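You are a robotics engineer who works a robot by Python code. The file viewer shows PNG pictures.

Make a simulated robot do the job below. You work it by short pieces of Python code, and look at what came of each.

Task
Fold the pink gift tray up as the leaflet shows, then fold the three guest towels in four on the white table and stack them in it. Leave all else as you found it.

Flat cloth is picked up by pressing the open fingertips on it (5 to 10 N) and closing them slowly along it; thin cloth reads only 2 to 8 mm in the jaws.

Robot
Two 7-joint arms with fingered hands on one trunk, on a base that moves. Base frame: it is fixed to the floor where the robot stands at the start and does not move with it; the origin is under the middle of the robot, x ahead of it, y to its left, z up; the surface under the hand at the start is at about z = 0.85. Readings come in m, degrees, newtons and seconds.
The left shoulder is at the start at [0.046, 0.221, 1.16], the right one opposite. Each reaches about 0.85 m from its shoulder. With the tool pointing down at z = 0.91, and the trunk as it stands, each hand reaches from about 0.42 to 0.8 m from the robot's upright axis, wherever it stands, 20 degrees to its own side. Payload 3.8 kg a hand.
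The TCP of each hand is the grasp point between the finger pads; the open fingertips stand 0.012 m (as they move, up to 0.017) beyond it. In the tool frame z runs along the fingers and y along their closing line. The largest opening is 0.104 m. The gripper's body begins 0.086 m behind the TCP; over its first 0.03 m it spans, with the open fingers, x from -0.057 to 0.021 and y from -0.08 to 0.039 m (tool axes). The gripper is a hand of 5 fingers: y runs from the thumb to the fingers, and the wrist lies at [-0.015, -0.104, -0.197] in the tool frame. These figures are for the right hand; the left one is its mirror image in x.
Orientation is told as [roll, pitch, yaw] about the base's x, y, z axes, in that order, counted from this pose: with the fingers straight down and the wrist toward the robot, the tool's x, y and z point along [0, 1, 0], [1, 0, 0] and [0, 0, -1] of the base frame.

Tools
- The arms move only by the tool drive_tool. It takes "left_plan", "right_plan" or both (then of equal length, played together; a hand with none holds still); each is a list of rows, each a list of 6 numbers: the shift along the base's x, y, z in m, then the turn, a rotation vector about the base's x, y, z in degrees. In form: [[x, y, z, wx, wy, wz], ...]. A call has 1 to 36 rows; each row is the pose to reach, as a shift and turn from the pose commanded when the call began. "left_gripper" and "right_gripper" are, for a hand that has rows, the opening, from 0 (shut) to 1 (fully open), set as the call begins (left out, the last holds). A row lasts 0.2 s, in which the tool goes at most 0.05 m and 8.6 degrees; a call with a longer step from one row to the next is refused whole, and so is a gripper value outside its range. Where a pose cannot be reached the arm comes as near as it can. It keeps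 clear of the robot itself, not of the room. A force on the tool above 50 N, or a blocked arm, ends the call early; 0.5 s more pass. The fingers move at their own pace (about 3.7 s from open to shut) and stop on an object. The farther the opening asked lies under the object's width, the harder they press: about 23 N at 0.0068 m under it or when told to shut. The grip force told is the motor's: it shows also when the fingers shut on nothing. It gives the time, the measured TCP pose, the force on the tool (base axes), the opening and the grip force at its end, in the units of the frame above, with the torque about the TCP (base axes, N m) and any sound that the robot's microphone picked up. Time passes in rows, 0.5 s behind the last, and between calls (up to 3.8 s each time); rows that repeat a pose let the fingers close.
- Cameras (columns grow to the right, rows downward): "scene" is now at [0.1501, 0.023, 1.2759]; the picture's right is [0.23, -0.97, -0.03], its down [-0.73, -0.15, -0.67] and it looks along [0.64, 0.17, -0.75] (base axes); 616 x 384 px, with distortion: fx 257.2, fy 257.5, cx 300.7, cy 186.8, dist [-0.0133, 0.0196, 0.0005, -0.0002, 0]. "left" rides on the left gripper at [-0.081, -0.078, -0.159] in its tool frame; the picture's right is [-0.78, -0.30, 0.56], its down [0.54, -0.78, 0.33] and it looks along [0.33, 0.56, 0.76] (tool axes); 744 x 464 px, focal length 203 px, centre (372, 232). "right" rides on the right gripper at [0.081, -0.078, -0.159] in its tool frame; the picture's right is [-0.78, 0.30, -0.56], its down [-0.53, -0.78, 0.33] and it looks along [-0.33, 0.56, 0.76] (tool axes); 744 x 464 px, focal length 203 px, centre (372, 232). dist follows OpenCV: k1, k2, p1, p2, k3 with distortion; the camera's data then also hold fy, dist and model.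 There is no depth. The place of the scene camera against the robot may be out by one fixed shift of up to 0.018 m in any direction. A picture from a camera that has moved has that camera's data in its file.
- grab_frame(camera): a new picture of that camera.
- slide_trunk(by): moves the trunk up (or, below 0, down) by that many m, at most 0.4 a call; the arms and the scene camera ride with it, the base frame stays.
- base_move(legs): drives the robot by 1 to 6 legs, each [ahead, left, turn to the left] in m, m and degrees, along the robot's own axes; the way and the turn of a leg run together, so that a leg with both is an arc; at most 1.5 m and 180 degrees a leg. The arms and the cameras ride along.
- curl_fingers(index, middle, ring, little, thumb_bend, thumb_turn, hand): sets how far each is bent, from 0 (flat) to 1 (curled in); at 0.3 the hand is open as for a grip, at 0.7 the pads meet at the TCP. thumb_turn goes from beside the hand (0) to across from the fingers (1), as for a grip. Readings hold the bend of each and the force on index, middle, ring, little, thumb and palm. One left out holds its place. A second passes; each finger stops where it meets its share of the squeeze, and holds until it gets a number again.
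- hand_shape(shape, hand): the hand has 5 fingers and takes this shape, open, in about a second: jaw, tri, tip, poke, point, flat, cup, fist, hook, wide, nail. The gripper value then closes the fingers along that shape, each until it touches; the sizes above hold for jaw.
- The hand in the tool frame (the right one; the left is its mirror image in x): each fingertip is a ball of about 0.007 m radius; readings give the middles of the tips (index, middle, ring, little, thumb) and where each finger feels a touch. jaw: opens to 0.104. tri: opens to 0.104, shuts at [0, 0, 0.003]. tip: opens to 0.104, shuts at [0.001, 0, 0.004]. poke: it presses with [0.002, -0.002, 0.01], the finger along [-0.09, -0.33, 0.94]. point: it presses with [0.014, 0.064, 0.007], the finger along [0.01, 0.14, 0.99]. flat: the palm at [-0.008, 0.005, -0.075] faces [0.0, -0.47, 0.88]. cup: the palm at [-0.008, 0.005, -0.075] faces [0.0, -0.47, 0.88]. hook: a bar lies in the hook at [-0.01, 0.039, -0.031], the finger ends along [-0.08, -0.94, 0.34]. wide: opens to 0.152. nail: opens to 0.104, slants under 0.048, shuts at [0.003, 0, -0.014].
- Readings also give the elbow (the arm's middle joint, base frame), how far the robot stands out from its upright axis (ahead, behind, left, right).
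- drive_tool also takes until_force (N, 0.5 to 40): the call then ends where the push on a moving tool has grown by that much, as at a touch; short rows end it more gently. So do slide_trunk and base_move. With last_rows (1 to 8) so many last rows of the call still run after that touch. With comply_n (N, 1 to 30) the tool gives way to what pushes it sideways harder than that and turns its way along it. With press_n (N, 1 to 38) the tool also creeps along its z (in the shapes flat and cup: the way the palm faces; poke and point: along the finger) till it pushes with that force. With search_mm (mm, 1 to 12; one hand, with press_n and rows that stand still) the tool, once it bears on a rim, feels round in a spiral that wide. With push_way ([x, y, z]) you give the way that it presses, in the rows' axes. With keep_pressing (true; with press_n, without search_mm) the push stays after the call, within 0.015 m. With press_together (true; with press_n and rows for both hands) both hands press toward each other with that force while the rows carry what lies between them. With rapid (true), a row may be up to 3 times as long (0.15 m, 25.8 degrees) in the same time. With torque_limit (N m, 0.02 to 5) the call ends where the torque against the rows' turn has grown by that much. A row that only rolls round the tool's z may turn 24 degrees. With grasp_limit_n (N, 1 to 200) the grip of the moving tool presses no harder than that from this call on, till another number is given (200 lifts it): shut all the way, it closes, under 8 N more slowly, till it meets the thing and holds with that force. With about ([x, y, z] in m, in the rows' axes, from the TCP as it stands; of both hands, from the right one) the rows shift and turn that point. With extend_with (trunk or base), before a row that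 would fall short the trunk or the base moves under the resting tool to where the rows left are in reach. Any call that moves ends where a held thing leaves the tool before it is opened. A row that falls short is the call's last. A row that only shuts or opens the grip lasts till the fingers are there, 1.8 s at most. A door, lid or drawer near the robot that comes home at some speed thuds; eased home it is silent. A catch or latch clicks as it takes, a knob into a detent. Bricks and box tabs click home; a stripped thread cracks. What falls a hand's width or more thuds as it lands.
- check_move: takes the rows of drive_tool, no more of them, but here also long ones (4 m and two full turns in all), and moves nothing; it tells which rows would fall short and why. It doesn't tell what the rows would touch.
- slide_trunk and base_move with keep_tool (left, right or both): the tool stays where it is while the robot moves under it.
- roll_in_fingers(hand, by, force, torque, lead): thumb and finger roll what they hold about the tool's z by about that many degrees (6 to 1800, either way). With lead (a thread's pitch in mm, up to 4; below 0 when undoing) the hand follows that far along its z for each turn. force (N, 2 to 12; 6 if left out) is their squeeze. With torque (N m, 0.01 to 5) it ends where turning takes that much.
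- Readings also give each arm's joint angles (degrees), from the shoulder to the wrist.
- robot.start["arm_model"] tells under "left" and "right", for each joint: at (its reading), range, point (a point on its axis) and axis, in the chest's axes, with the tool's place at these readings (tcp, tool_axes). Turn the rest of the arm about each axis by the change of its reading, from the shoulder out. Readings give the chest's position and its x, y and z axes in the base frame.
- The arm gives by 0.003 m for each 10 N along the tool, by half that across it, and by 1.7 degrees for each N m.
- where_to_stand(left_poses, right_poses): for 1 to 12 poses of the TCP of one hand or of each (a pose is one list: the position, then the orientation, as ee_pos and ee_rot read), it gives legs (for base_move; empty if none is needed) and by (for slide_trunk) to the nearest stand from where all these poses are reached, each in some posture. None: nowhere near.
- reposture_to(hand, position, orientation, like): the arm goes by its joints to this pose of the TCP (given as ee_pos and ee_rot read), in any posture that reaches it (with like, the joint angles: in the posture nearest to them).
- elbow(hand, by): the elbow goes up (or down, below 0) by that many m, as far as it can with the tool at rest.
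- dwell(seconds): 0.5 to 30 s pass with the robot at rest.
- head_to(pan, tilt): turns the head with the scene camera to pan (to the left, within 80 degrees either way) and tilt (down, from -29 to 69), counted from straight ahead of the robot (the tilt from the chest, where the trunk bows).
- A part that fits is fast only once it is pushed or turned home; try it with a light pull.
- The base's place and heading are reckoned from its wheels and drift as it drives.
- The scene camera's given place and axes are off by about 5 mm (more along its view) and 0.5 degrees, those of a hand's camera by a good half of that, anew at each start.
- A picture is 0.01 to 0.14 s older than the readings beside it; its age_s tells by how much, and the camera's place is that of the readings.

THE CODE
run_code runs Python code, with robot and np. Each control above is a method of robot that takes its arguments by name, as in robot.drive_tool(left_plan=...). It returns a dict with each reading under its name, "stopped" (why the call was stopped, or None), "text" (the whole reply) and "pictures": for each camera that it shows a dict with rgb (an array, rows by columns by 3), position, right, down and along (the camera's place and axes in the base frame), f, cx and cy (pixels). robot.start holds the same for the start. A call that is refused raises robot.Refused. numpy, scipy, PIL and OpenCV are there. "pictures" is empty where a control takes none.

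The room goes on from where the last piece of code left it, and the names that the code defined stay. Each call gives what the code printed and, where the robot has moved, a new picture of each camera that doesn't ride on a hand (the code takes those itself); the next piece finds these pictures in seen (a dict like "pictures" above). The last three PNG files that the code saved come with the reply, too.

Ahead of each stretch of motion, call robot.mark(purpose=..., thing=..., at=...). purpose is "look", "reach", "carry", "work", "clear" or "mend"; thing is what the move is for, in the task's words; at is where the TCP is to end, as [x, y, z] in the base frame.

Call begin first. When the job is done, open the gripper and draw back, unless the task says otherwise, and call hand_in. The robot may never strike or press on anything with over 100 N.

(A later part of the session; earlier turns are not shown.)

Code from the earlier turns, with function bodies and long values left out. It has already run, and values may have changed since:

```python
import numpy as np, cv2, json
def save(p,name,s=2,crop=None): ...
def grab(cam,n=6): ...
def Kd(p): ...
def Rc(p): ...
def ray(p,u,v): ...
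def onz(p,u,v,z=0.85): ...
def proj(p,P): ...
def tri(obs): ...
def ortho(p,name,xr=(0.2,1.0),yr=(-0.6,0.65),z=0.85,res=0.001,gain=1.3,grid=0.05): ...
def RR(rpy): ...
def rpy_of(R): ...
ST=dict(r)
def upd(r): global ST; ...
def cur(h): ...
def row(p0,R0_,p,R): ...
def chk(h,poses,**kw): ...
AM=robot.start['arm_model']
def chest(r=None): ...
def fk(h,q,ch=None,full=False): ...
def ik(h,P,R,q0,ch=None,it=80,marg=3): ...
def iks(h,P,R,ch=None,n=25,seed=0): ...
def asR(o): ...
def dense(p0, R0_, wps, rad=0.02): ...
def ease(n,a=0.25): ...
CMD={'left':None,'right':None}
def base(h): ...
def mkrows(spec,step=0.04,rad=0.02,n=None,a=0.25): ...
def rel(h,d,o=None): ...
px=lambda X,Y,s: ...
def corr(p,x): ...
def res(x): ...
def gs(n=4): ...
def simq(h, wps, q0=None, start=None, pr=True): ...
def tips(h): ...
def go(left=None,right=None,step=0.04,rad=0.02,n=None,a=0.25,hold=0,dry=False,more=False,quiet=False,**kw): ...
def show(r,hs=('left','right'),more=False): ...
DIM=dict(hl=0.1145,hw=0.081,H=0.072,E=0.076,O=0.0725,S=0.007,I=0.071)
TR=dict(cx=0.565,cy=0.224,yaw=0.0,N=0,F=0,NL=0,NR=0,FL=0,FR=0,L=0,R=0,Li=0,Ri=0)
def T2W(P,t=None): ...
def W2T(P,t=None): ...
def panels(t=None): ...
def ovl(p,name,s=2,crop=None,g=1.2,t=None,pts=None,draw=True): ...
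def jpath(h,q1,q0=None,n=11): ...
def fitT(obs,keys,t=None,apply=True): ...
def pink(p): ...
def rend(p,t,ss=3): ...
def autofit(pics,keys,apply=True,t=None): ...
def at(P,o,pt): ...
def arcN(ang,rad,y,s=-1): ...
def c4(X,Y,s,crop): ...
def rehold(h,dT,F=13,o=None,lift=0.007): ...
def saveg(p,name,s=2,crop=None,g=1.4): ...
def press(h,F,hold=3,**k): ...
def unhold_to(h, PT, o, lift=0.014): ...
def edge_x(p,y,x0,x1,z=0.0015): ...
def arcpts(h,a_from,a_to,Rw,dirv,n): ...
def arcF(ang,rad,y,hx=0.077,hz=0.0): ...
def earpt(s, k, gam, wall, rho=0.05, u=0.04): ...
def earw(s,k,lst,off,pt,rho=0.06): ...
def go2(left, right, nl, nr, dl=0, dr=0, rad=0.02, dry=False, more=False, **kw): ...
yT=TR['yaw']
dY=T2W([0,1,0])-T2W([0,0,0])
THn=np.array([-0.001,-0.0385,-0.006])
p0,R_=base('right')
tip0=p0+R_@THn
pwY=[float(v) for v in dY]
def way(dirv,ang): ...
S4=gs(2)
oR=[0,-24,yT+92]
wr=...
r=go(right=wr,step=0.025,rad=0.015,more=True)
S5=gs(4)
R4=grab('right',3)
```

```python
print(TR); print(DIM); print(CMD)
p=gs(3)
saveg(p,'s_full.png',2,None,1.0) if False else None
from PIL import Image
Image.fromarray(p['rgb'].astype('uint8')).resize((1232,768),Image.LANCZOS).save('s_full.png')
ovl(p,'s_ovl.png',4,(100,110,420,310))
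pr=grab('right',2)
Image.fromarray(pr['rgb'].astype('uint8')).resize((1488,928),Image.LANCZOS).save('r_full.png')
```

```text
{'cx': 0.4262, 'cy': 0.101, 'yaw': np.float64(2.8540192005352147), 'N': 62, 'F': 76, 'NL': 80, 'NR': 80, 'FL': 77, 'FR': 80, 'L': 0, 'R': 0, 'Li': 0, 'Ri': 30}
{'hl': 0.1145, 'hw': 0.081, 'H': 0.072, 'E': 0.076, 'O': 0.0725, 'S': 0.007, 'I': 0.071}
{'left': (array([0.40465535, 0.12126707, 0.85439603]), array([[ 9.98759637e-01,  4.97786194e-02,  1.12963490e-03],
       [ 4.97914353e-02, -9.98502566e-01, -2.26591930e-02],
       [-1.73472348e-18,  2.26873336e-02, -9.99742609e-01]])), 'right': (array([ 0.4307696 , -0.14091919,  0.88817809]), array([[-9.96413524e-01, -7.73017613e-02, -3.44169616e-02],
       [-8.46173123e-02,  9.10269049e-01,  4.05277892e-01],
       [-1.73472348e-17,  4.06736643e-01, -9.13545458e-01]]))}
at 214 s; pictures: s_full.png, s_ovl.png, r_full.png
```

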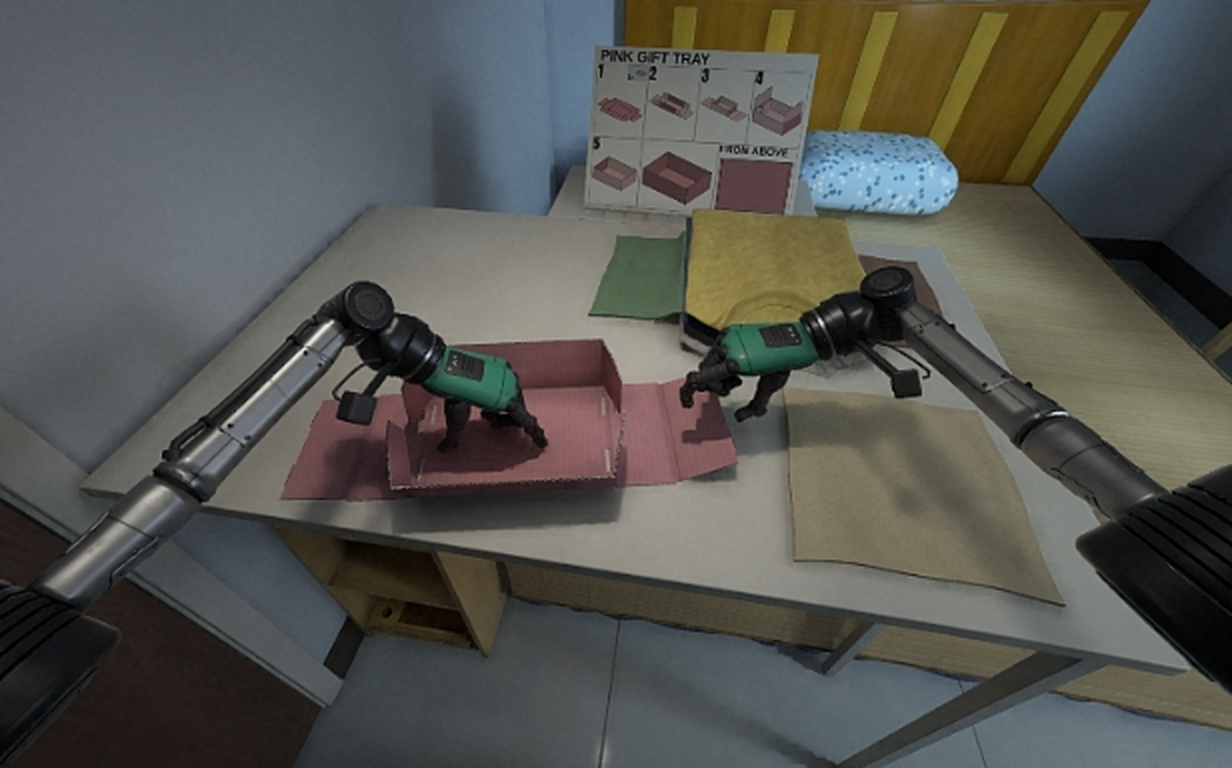

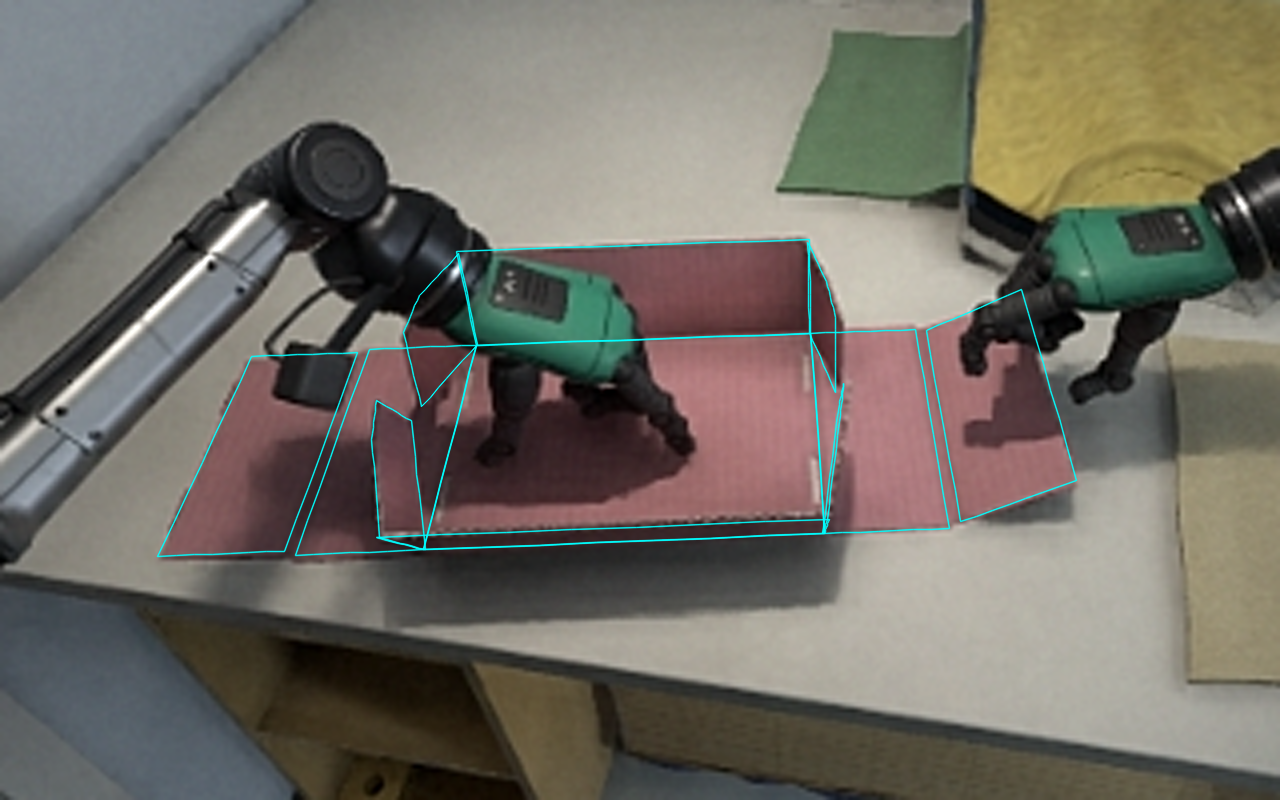

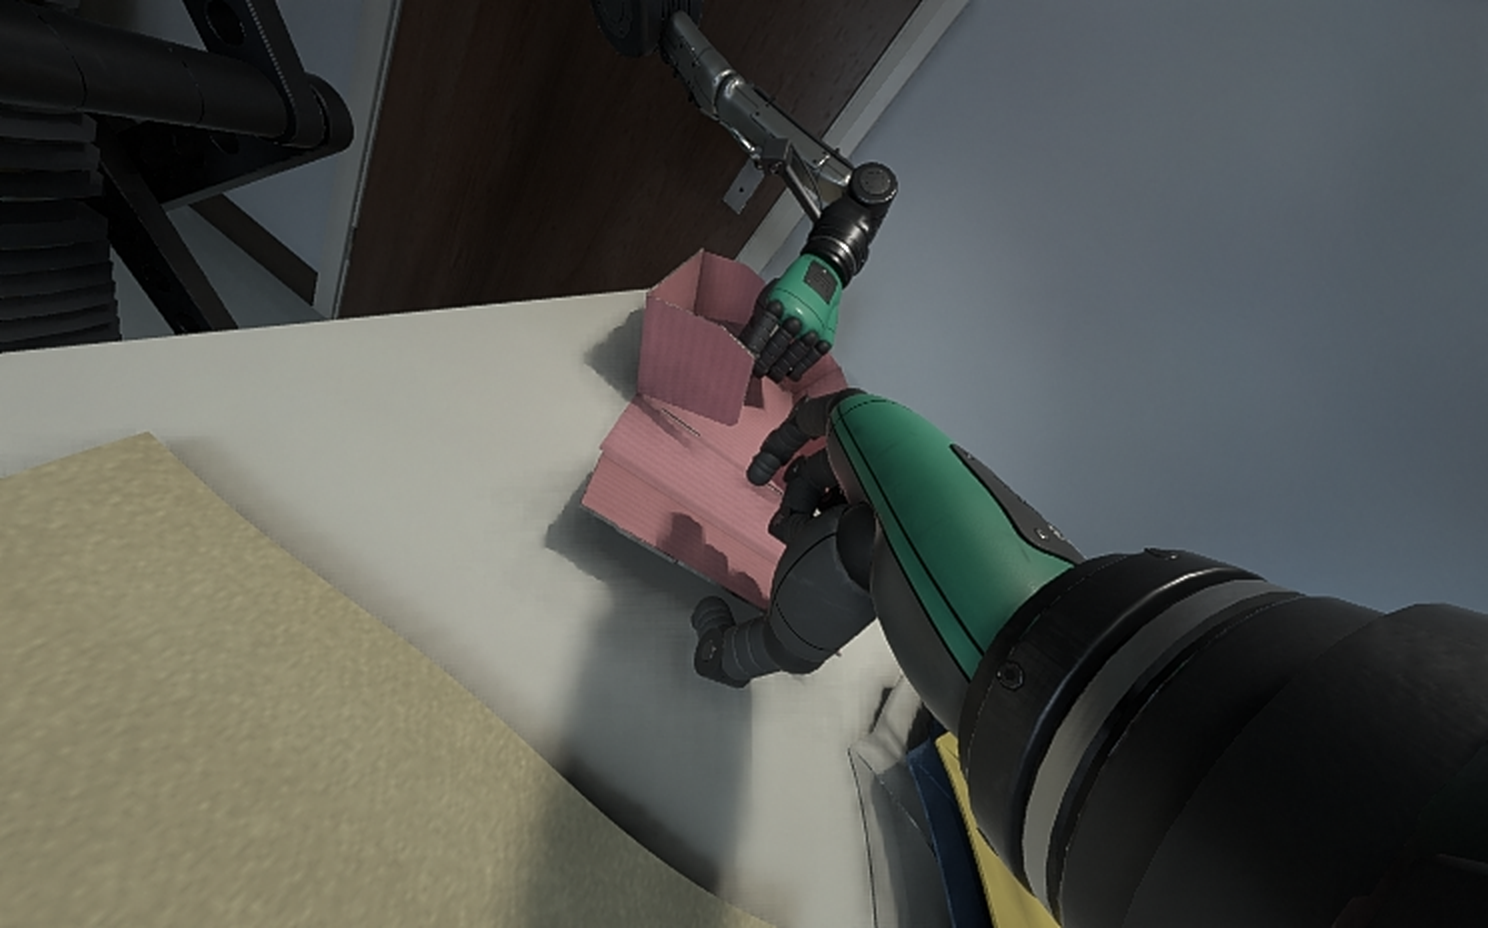

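```python
show(ST,more=True)
print(W2T(tips('right')).round(4)); print(W2T(tips('left')).round(4))
```

```text
t 211.2 stopped: 
  left pos [0.405, 0.1191, 0.8591] rot [0.2, -2.7, -86.6] F [-0.3, -0.5, 13.4] T [-0.48, 0.0, -0.01] w 0.0959 g 0.0 ff [11.2, 0.0, 0.1, 0.0, 2.5, 0.0]
    q [37.6, 26.1, -33.0, 74.7, 74.5, -78.2, -68.0] elb [0.1001, 0.335, 1.048] tips [[-0.0001, 0.0532, 0.0034], [0.0099, -0.0052, -0.0472], [0.0245, -0.0082, -0.0564], [0.0375, -0.0074, -0.0618], [-0.0009, -0.0647, -0.0027]] bend [0.34, 0.93, 0.95, 0.96, 0.13, 0.97]
  right pos [0.4295, -0.14, 0.8884] rot [0.1, -24.0, 94.8] F [-0.1, 0.2, 0.0] T [-0.02, 0.0, 0.0] w 0.0603 g 0.0 ff [0.0, 0.0, 0.0, 0.0, 0.0, 0.1]
    q [50.4, 26.9, -41.4, 48.2, 107.9, -83.7, -95.2] elb [0.138, -0.3361, 1.09] tips [[-0.0001, 0.0372, -0.0042], [-0.009, -0.0037, -0.0471], [-0.0254, -0.0065, -0.055], [-0.0355, -0.0084, -0.0619], [-0.0004, -0.0376, -0.0058]] bend [0.5, 0.93, 0.95, 0.96, 0.38, 1.0]
  * left_still pressing with 13
  * left_touch [[-0.0035, 0.0563, 0.0087], None, None, None, [-0.0007, -0.0653, 0.0035]]
[[-0.0097 -0.2086  0.0574]
 [ 0.0011 -0.2631  0.0799]
 [ 0.0177 -0.2683  0.086 ]
 [ 0.028  -0.2725  0.0915]
 [-0.007  -0.2775  0.0284]]
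[[-0.0199 -0.0342  0.0082]
 [-0.0106  0.0266  0.056 ]
 [ 0.0039  0.0302  0.0651]
 [ 0.0169  0.0298  0.0706]
 [-0.0218  0.0839  0.0087]]
at 214 s; pictures: none, as the robot has not moved
```

```python
p=gs(8)
saveg(p,'leaf.png',8,(285,15,420,115),1.5)
```

```text
at 216 s; pictures: leaf.png
```

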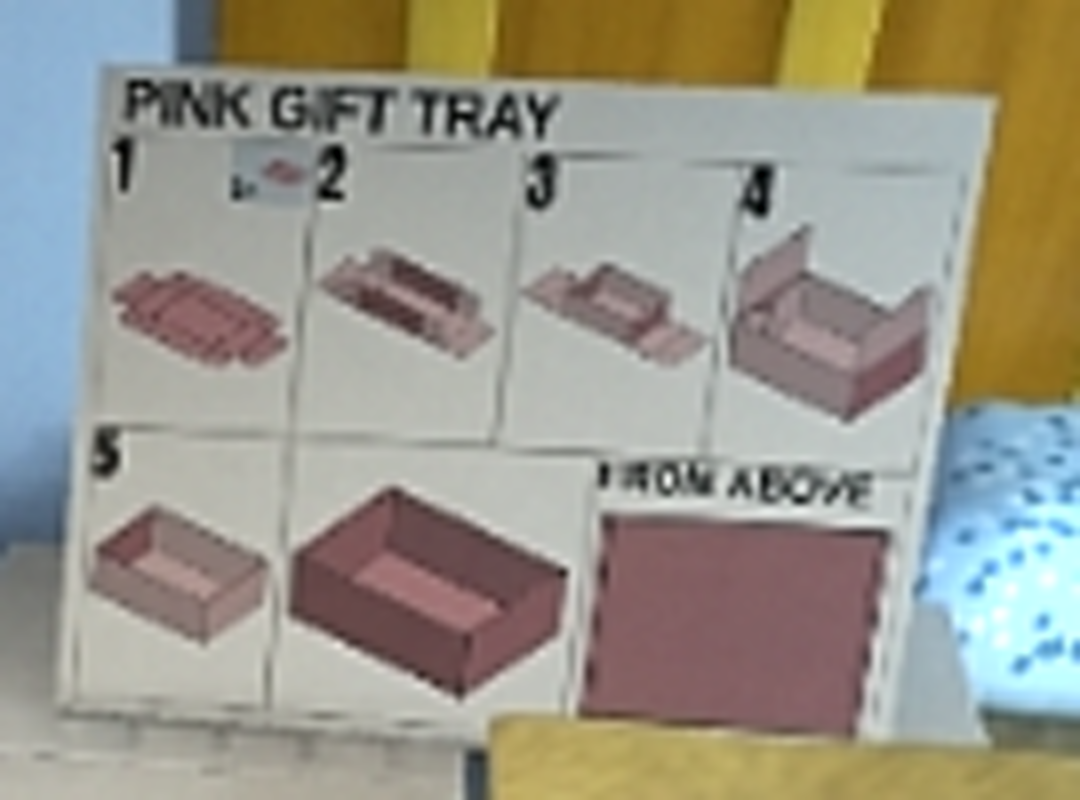

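```python
print(AM['right']['range'])
def thp(ty,tz,pitch,tx=-0.007,yaw=94.8,pt=None):
    return at(T2W([tx,ty,tz]),[0,pitch,yaw],THn if pt is None else pt)
W=[thp(-0.272,0.015,-24),thp(-0.245,0.013,-24)]
for a,R_,pt in [(14,0.116,-24),(26,0.106,-24),(40,0.101,-25),(55,0.10,-27),(70,0.10,-29),(84,0.10,-31),(98,0.10,-33)]:
    W.append(thp(-0.1145-R_*np.cos(np.radians(a)),R_*np.sin(np.radians(a)),pt))
simq('right',W)
go(right=W,step=0.018,rad=0.012,dry=True)
for w in W[-3:]:
    print(W2T(w[0]+np.array(ST['right_fingertips'])@w[1].T).round(3).tolist())
```

```text
[[-66.0, 170.0], [-23.0, 147.0], [-147.0, 147.0], [2.0, 144.0], [-164.0, 164.0], [-115.0, 115.0], [-172.0, 172.0]]
[ 0.429 -0.134  0.875] [  0. -24.  95.] q [ 50.  25. -42.  46. 108. -83. -97.] elb [ 0.14 -0.33  1.09] err 0.0
[ 0.427 -0.107  0.873] [  0. -24.  95.] q [ 49.  24. -43.  48. 107. -80. -95.] elb [ 0.14 -0.32  1.08] err 0.0
[ 0.426 -0.089  0.888] [  0. -24.  95.] q [ 49.  24. -43.  53. 106. -79. -91.] elb [ 0.14 -0.32  1.08] err 0.0
[ 0.426 -0.071  0.907] [  0. -24.  95.] q [ 49.  24. -43.  57. 106. -78. -86.] elb [ 0.14 -0.32  1.08] err 0.0
[ 0.425 -0.054  0.926] [ -0. -25.  95.] q [ 50.  24. -43.  60. 106. -77. -83.] elb [ 0.14 -0.32  1.08] err 0.0
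[ 0.424 -0.034  0.944] [  0. -27.  95.] q [ 50.  23. -43.  62. 106. -76. -81.] elb [ 0.14 -0.32  1.08] err 0.0
[ 0.423 -0.011  0.957] [ -0. -29.  95.] q [ 50.  21. -43.  63. 107. -74. -79.] elb [ 0.14 -0.31  1.08] err 0.0
[0.421 0.012 0.964] [ -0. -31.  95.] q [ 50.  19. -43.  63. 107. -73. -79.] elb [ 0.15 -0.3   1.08] err 0.0
[0.42  0.036 0.965] [  0. -33.  95.] q [ 50.  16. -43.  62. 107. -71. -79.] elb [ 0.15 -0.28  1.08] err 0.0
15 rows; every row is in reach
right fingertips at the last pose, as now bent (base frame): [[0.417, 0.064, 0.989], [0.431, 0.007, 1.003], [0.447, 0.002, 1.008], [0.459, -0.002, 1.013], [0.422, 0.0, 0.95]]
[[-0.01, -0.082, 0.129], [0.001, -0.138, 0.147], [0.017, -0.144, 0.152], [0.028, -0.148, 0.157], [-0.008, -0.148, 0.094]]
[[-0.01, -0.059, 0.137], [0.001, -0.116, 0.153], [0.017, -0.122, 0.158], [0.028, -0.127, 0.163], [-0.008, -0.124, 0.1]]
[[-0.01, -0.036, 0.139], [0.001, -0.094, 0.152], [0.017, -0.1, 0.158], [0.028, -0.105, 0.162], [-0.008, -0.1, 0.099]]
at 218 s; pictures: scene
```

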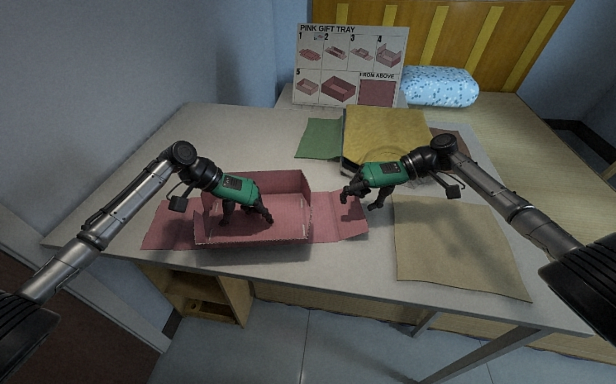

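```python
W=[thp(-0.272,0.015,-24),thp(-0.245,0.013,-24)]
for a,R_,pt in [(14,0.116,-24),(26,0.106,-25),(40,0.101,-27),(55,0.10,-30),(70,0.10,-33),(83,0.10,-37),(95,0.10,-40)]:
    W.append(thp(-0.1145-R_*np.cos(np.radians(a)),R_*np.sin(np.radians(a)),pt))
robot.mark(purpose='work',thing='pink gift tray: right end wall',at=[float(v) for v in W[-1][0]])
r=go(right=W,step=0.016,rad=0.012,more=True)
show(r,('left',))
print(W2T(tips('right')).round(4))
p=gs(3); ovl(p,'s_ovl.png',4,(100,90,420,290),draw=False)
pr=grab('right',2); saveg(pr,'r_full.png',3,(200,80,600,400),1.4)
pl=grab('left',2); saveg(pl,'l_full.png',3,(150,60,550,380),1.4)
```

```text
t 222.1 stopped: 
  right pos [0.4197, 0.0281, 0.9706] rot [-0.1, -39.7, 95.0] F [-0.7, -1.2, 1.4] T [-0.07, -0.01, -0.05] w 0.0606 g 0.2 ff [0.1, 0.0, 0.1, 0.0, 1.4, 0.0]
    q [48.4, 16.6, -40.5, 59.6, 113.8, -72.8, -84.5] elb [0.144, -0.287, 1.0719] tips [[-0.0001, 0.0372, -0.0042], [-0.0087, -0.0035, -0.0477], [-0.0254, -0.0065, -0.055], [-0.0355, -0.0084, -0.0619], [0.0008, -0.0386, -0.0048]] bend [0.5, 0.93, 0.95, 0.96, 0.38, 1.0]
  * left_still pressing with 13
  * left_touch [[-0.0027, 0.0568, 0.0087], None, None, None, [0.0, -0.0641, 0.0036]]
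  * right_touch [None, None, None, None, [-0.003, -0.0372, 0.0045]]
t 222.1 stopped: 
  left pos [0.4049, 0.1189, 0.8592] rot [0.2, -2.7, -86.6] F [0.1, -0.6, 13.4] T [-0.5, 0.01, -0.01] w 0.0952 g 0.0 ff [11.2, 0.1, 0.0, 0.1, 2.3, 0.1]
  * left_still pressing with 13
  * left_touch [[-0.0027, 0.0568, 0.0087], None, None, None, [0.0, -0.0641, 0.0036]]
  * right_touch [None, None, None, None, [-0.003, -0.0372, 0.0045]]
[[-0.011  -0.0466  0.1476]
 [-0.0003 -0.1053  0.1551]
 [ 0.0167 -0.1117  0.1588]
 [ 0.027  -0.1172  0.1629]
 [-0.0097 -0.1053  0.0996]]
at 223 s; pictures: scene, s_ovl.png, r_full.png, l_full.png
```

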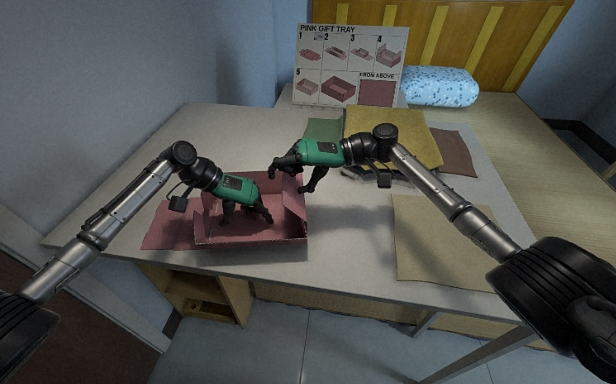

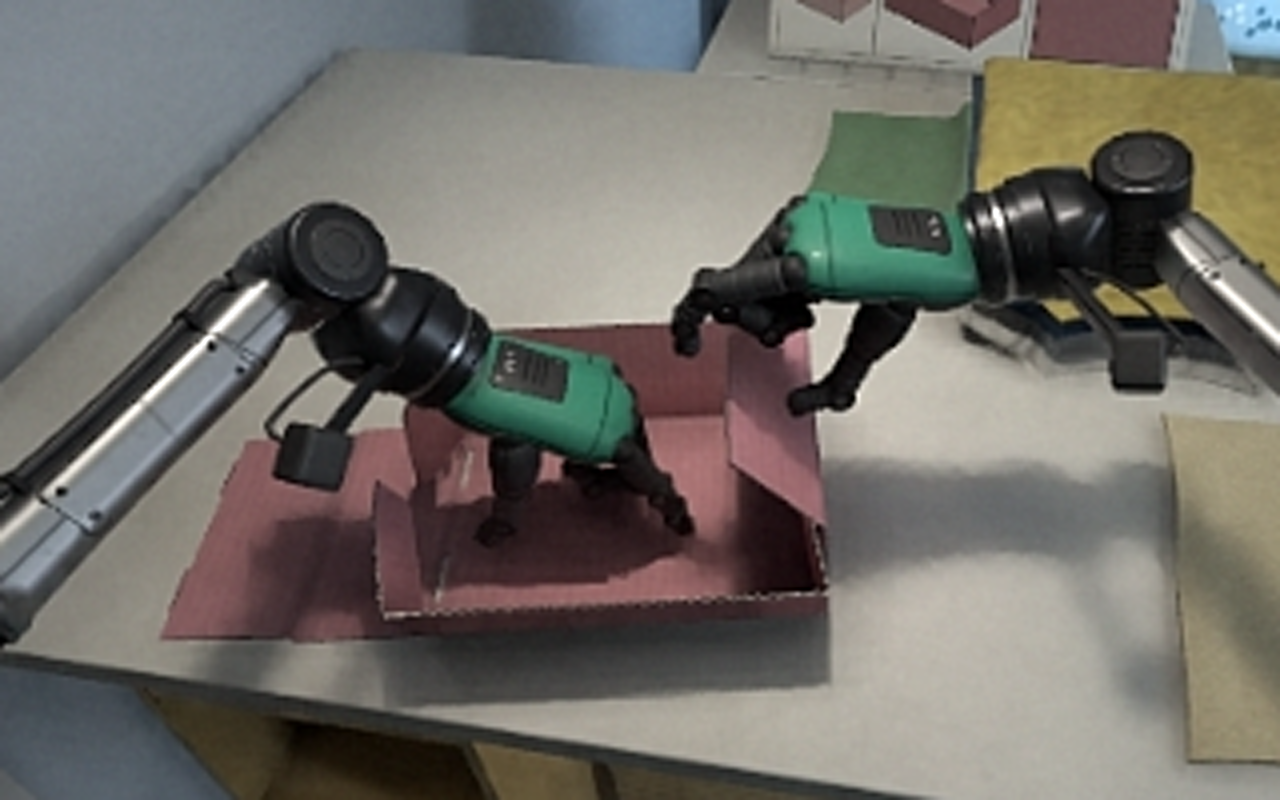

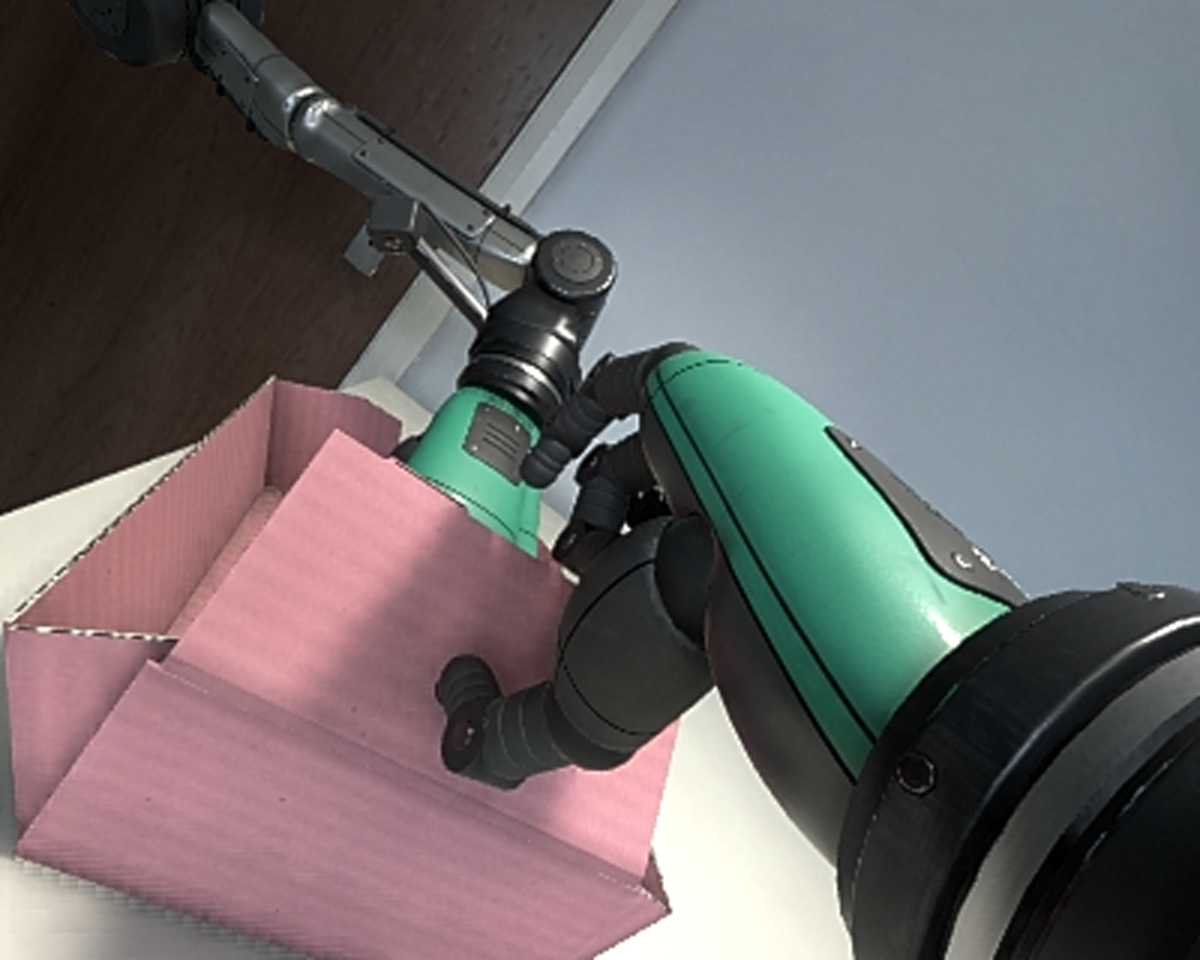

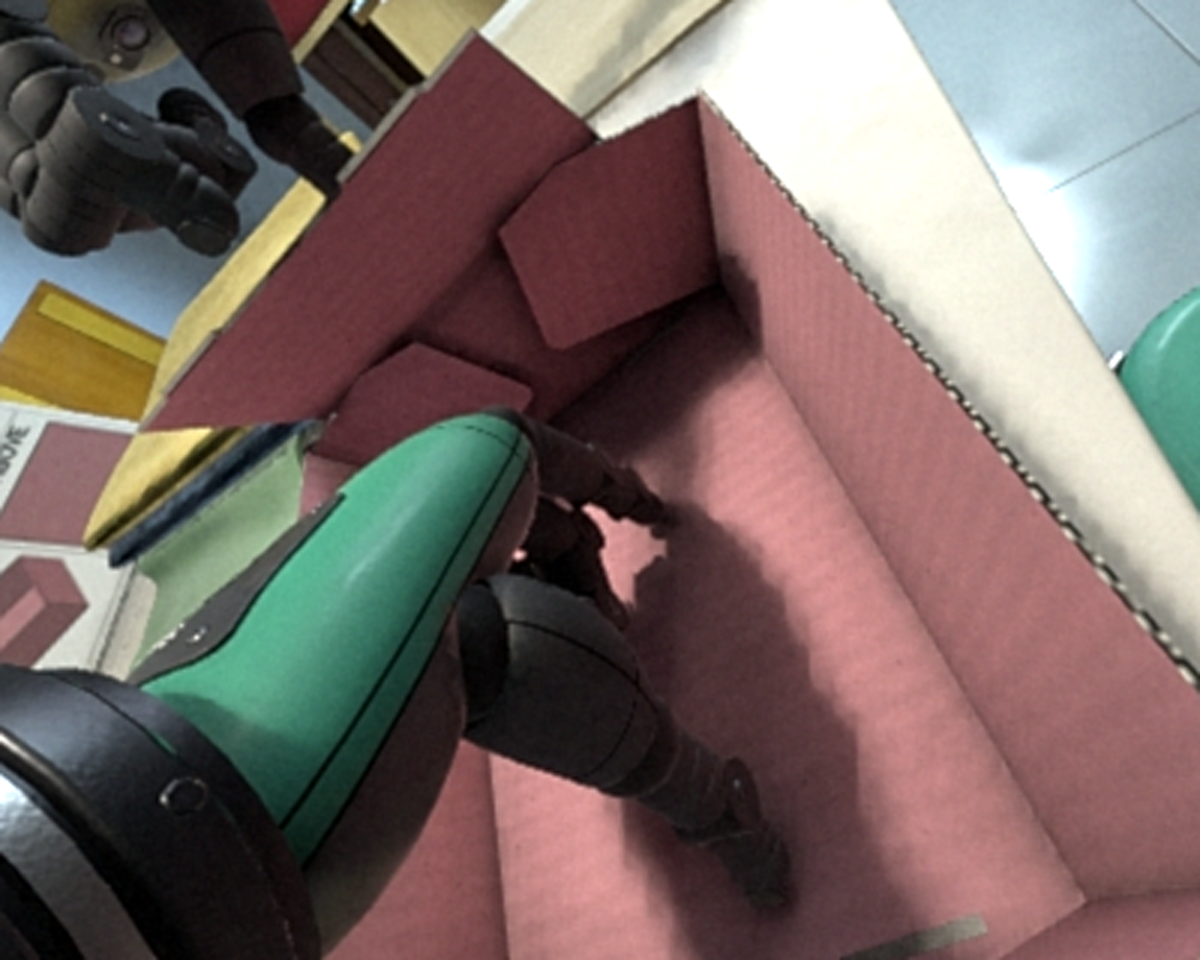

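```python
f=lambda u,v,s,c:((u+0.5)/s-0.5+c[0],(v+0.5)/s-0.5+c[1])
cs=(100,90); cr=(200,80); cl=(150,60)
obs=[(p,f(733,461,4,cs),'Ri',2),(p,f(824,526,4,cs),'R',2),(p,f(728,330,4,cs),'Ri',1),
     (pr,f(336,430,3,cr),'Ri',2),(pr,f(148,661,3,cr),'R',2),(pr,f(671,910,3,cr),'R',1),(pr,f(17,858,3,cr),'R',3),(pr,f(5,625,3,cr),'N',2),
     (pl,f(474,30,3,cl),'Ri',2),(pl,f(701,92,3,cl),'N',2),(pl,f(500,232,3,cl),'NR',3),(pl,f(552,349,3,cl),'NR',4),(pl,f(541,177,3,cl),'NR',2),(pl,f(414,342,3,cl),'FR',3),(pl,f(533,388,3,cl),'FR',4)]
TR['R']=88;TR['Ri']=45
fitT(obs,['R','Ri','N','NR','FR','F'])
ovl(p,'s_ovl.png',4,(100,90,420,290)); ovl(pr,'r_full.png',3,(180,80,580,420),1.4); ovl(pl,'l_full.png',3,(150,60,550,380),1.4)
```

```text
{'R': np.float64(85.226), 'Ri': np.float64(50.787), 'N': np.float64(63.2603), 'NR': np.float64(99.2168), 'FR': np.float64(88.7041), 'F': np.float64(77.1737)} res [ -1.    0.7   3.1   2.3   0.8 -15.2   1.2  -4.2   0.8   4.3  -3.   -0.4
   3.8  -5.   -0.2  -3.7  -1.2   5.   -3.3   1.6  -2.2  -0.2  -2.    3.1
   2.5  -3.   -0.3  -0.9   0.    0.9]
at 223 s; pictures: s_ovl.png, r_full.png, l_full.png
```

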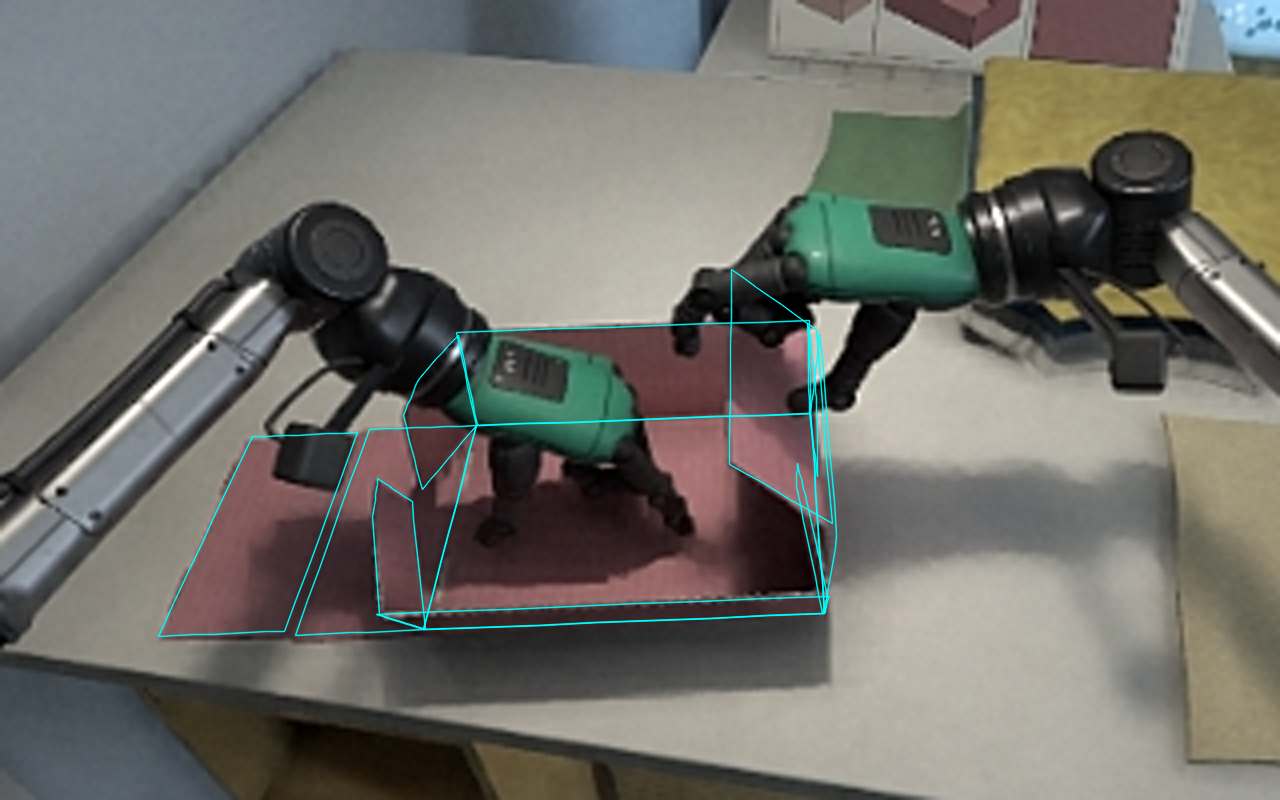

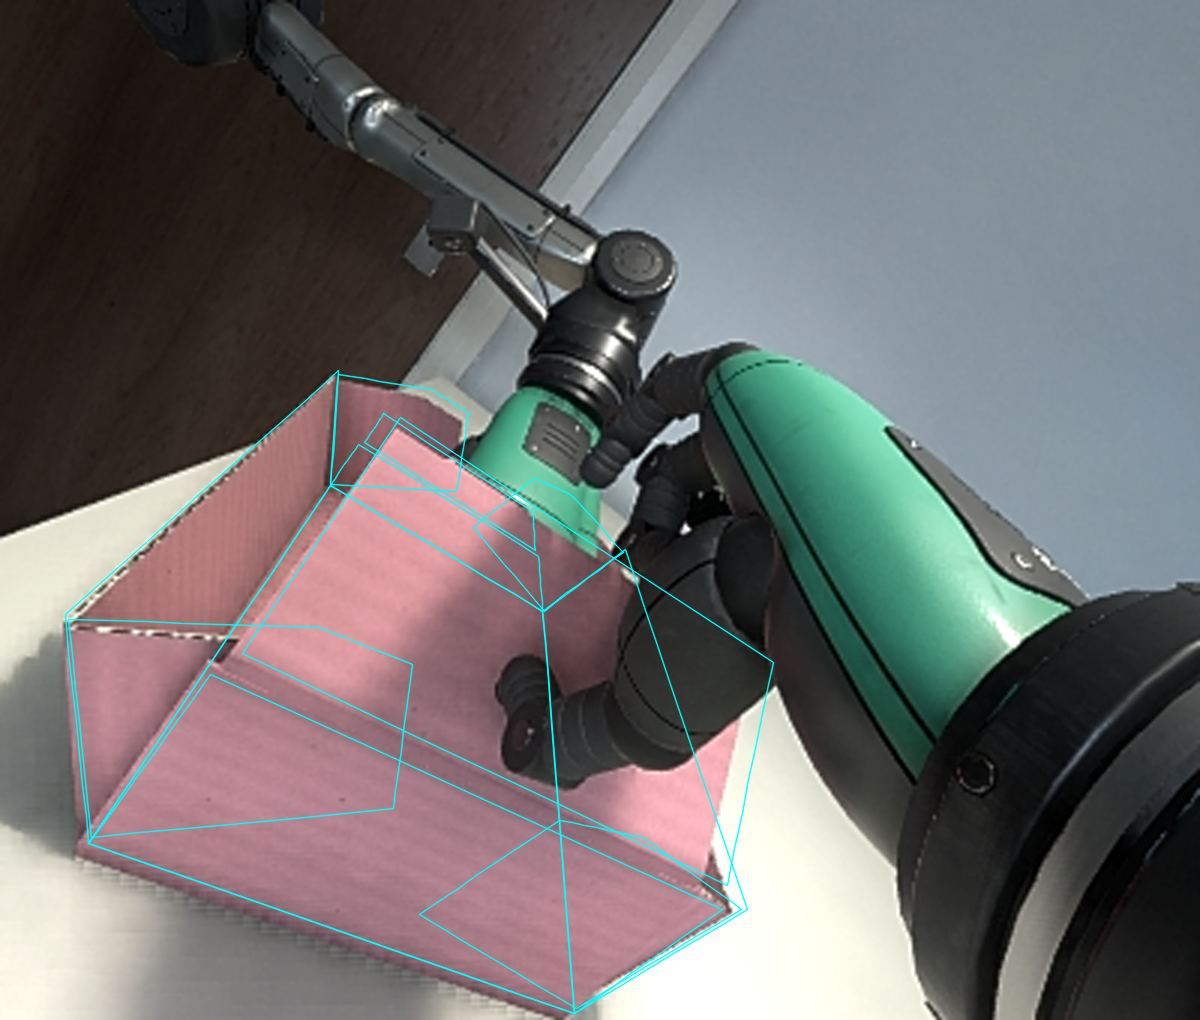

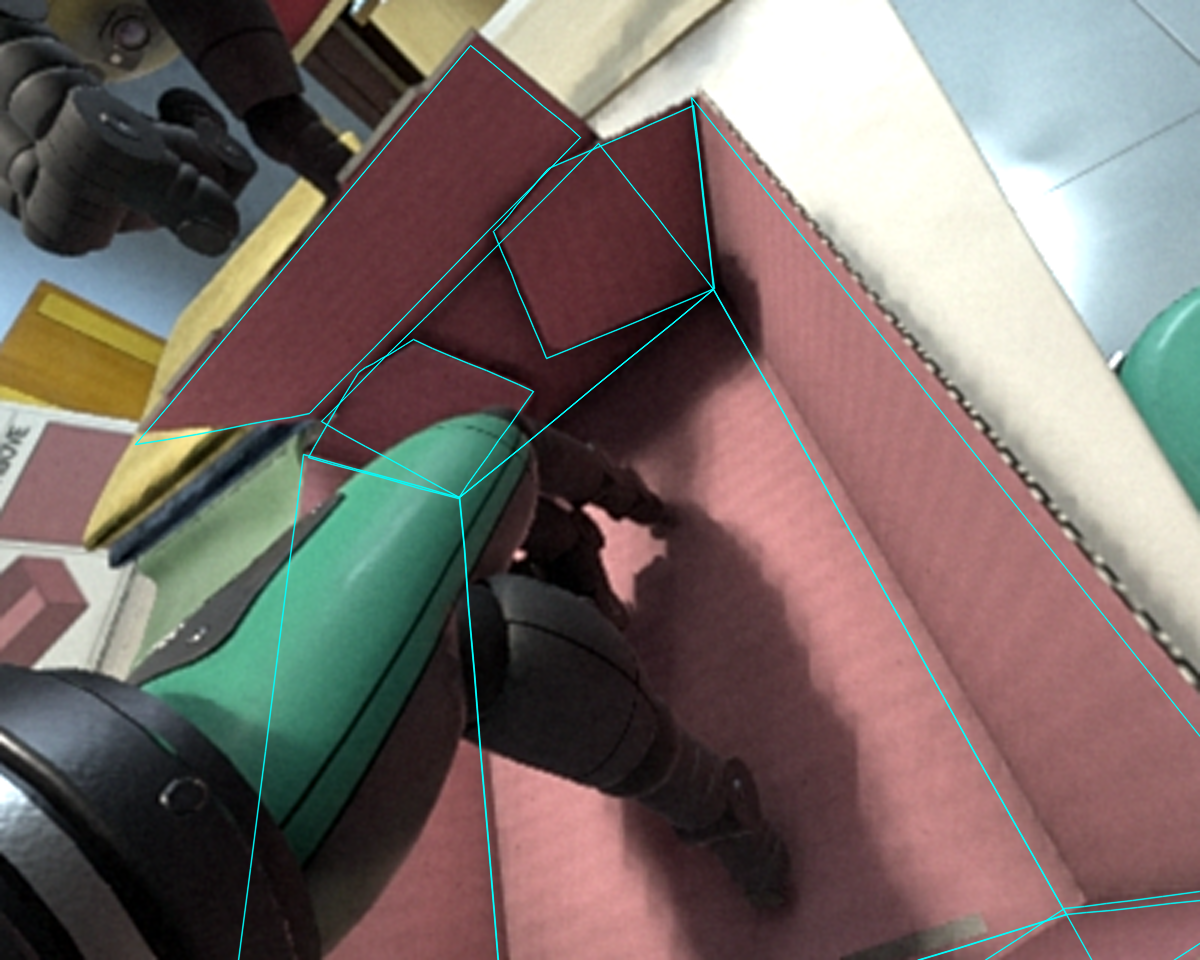

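```python
def toolplane(p,h,x0,name=None,yr=(-0.11,0.09),zr=(-0.14,0.03),res=0.00025,g=2.2):
    P,R=cur(h); ys=np.arange(yr[1],yr[0],-res); zs=np.arange(zr[0],zr[1],res)
    Y,Z=np.meshgrid(ys,zs); Q=np.stack([np.full(Y.size,x0),Y.ravel(),Z.ravel()],1)@R.T+P
    uv=proj(p,Q).astype(np.float32)
    im=cv2.remap(np.asarray(p['rgb']),uv[:,0].reshape(Y.shape),uv[:,1].reshape(Y.shape),cv2.INTER_CUBIC)
    im=np.clip(255*(im/255.)**0.6*g/1.6,0,255).astype(np.uint8); ov=im.copy()
    for y in np.arange(-0.1,0.1,0.02):
        u=int((yr[1]-y)/res); cv2.line(ov,(u,0),(u,im.shape[0]),(0,255,255),1); cv2.putText(im,'%.2f'%y,(u-15,12),0,0.4,(255,255,0),1)
    for z in np.arange(-0.14,0.03,0.02):
        v=int((z-zr[0])/res); cv2.line(ov,(0,v),(im.shape[1],v),(0,255,255),1); cv2.putText(im,'%.2f'%z,(2,v-2),0,0.4,(255,255,0),1)
    im=cv2.addWeighted(im,0.8,ov,0.2,0)
    for t in ST[h+'_fingertips']:
        uvt=proj(p,P+R@np.array(t))[0]; w=ray(p,*uvt); o=np.array(p['position']); s=((P+R[:,0]*x0-o)@R[:,0])/(w@R[:,0]); q=R.T@(o+s*w-P)
        cv2.circle(im,(int((yr[1]-q[1])/res),int((q[2]-zr[0])/res)),4,(255,0,0),1)
    if name: Image.fromarray(im).save(name)
    return im
p=gs(10)
a=toolplane(p,'right',0.0); b=toolplane(p,'right',-0.012)
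Image.fromarray(np.hstack([a,b])).save('tp.png')
pr=grab('right',4); a=toolplane(pr,'right',0.0); b=toolplane(pr,'right',-0.012)
Image.fromarray(np.hstack([a,b])).save('tp2.png')
pl=grab('left',4); saveg(pl,'l_full.png',4,(60,0,330,220),2.0)
```

```text
at 226 s; pictures: tp.png, tp2.png, l_full.png
```

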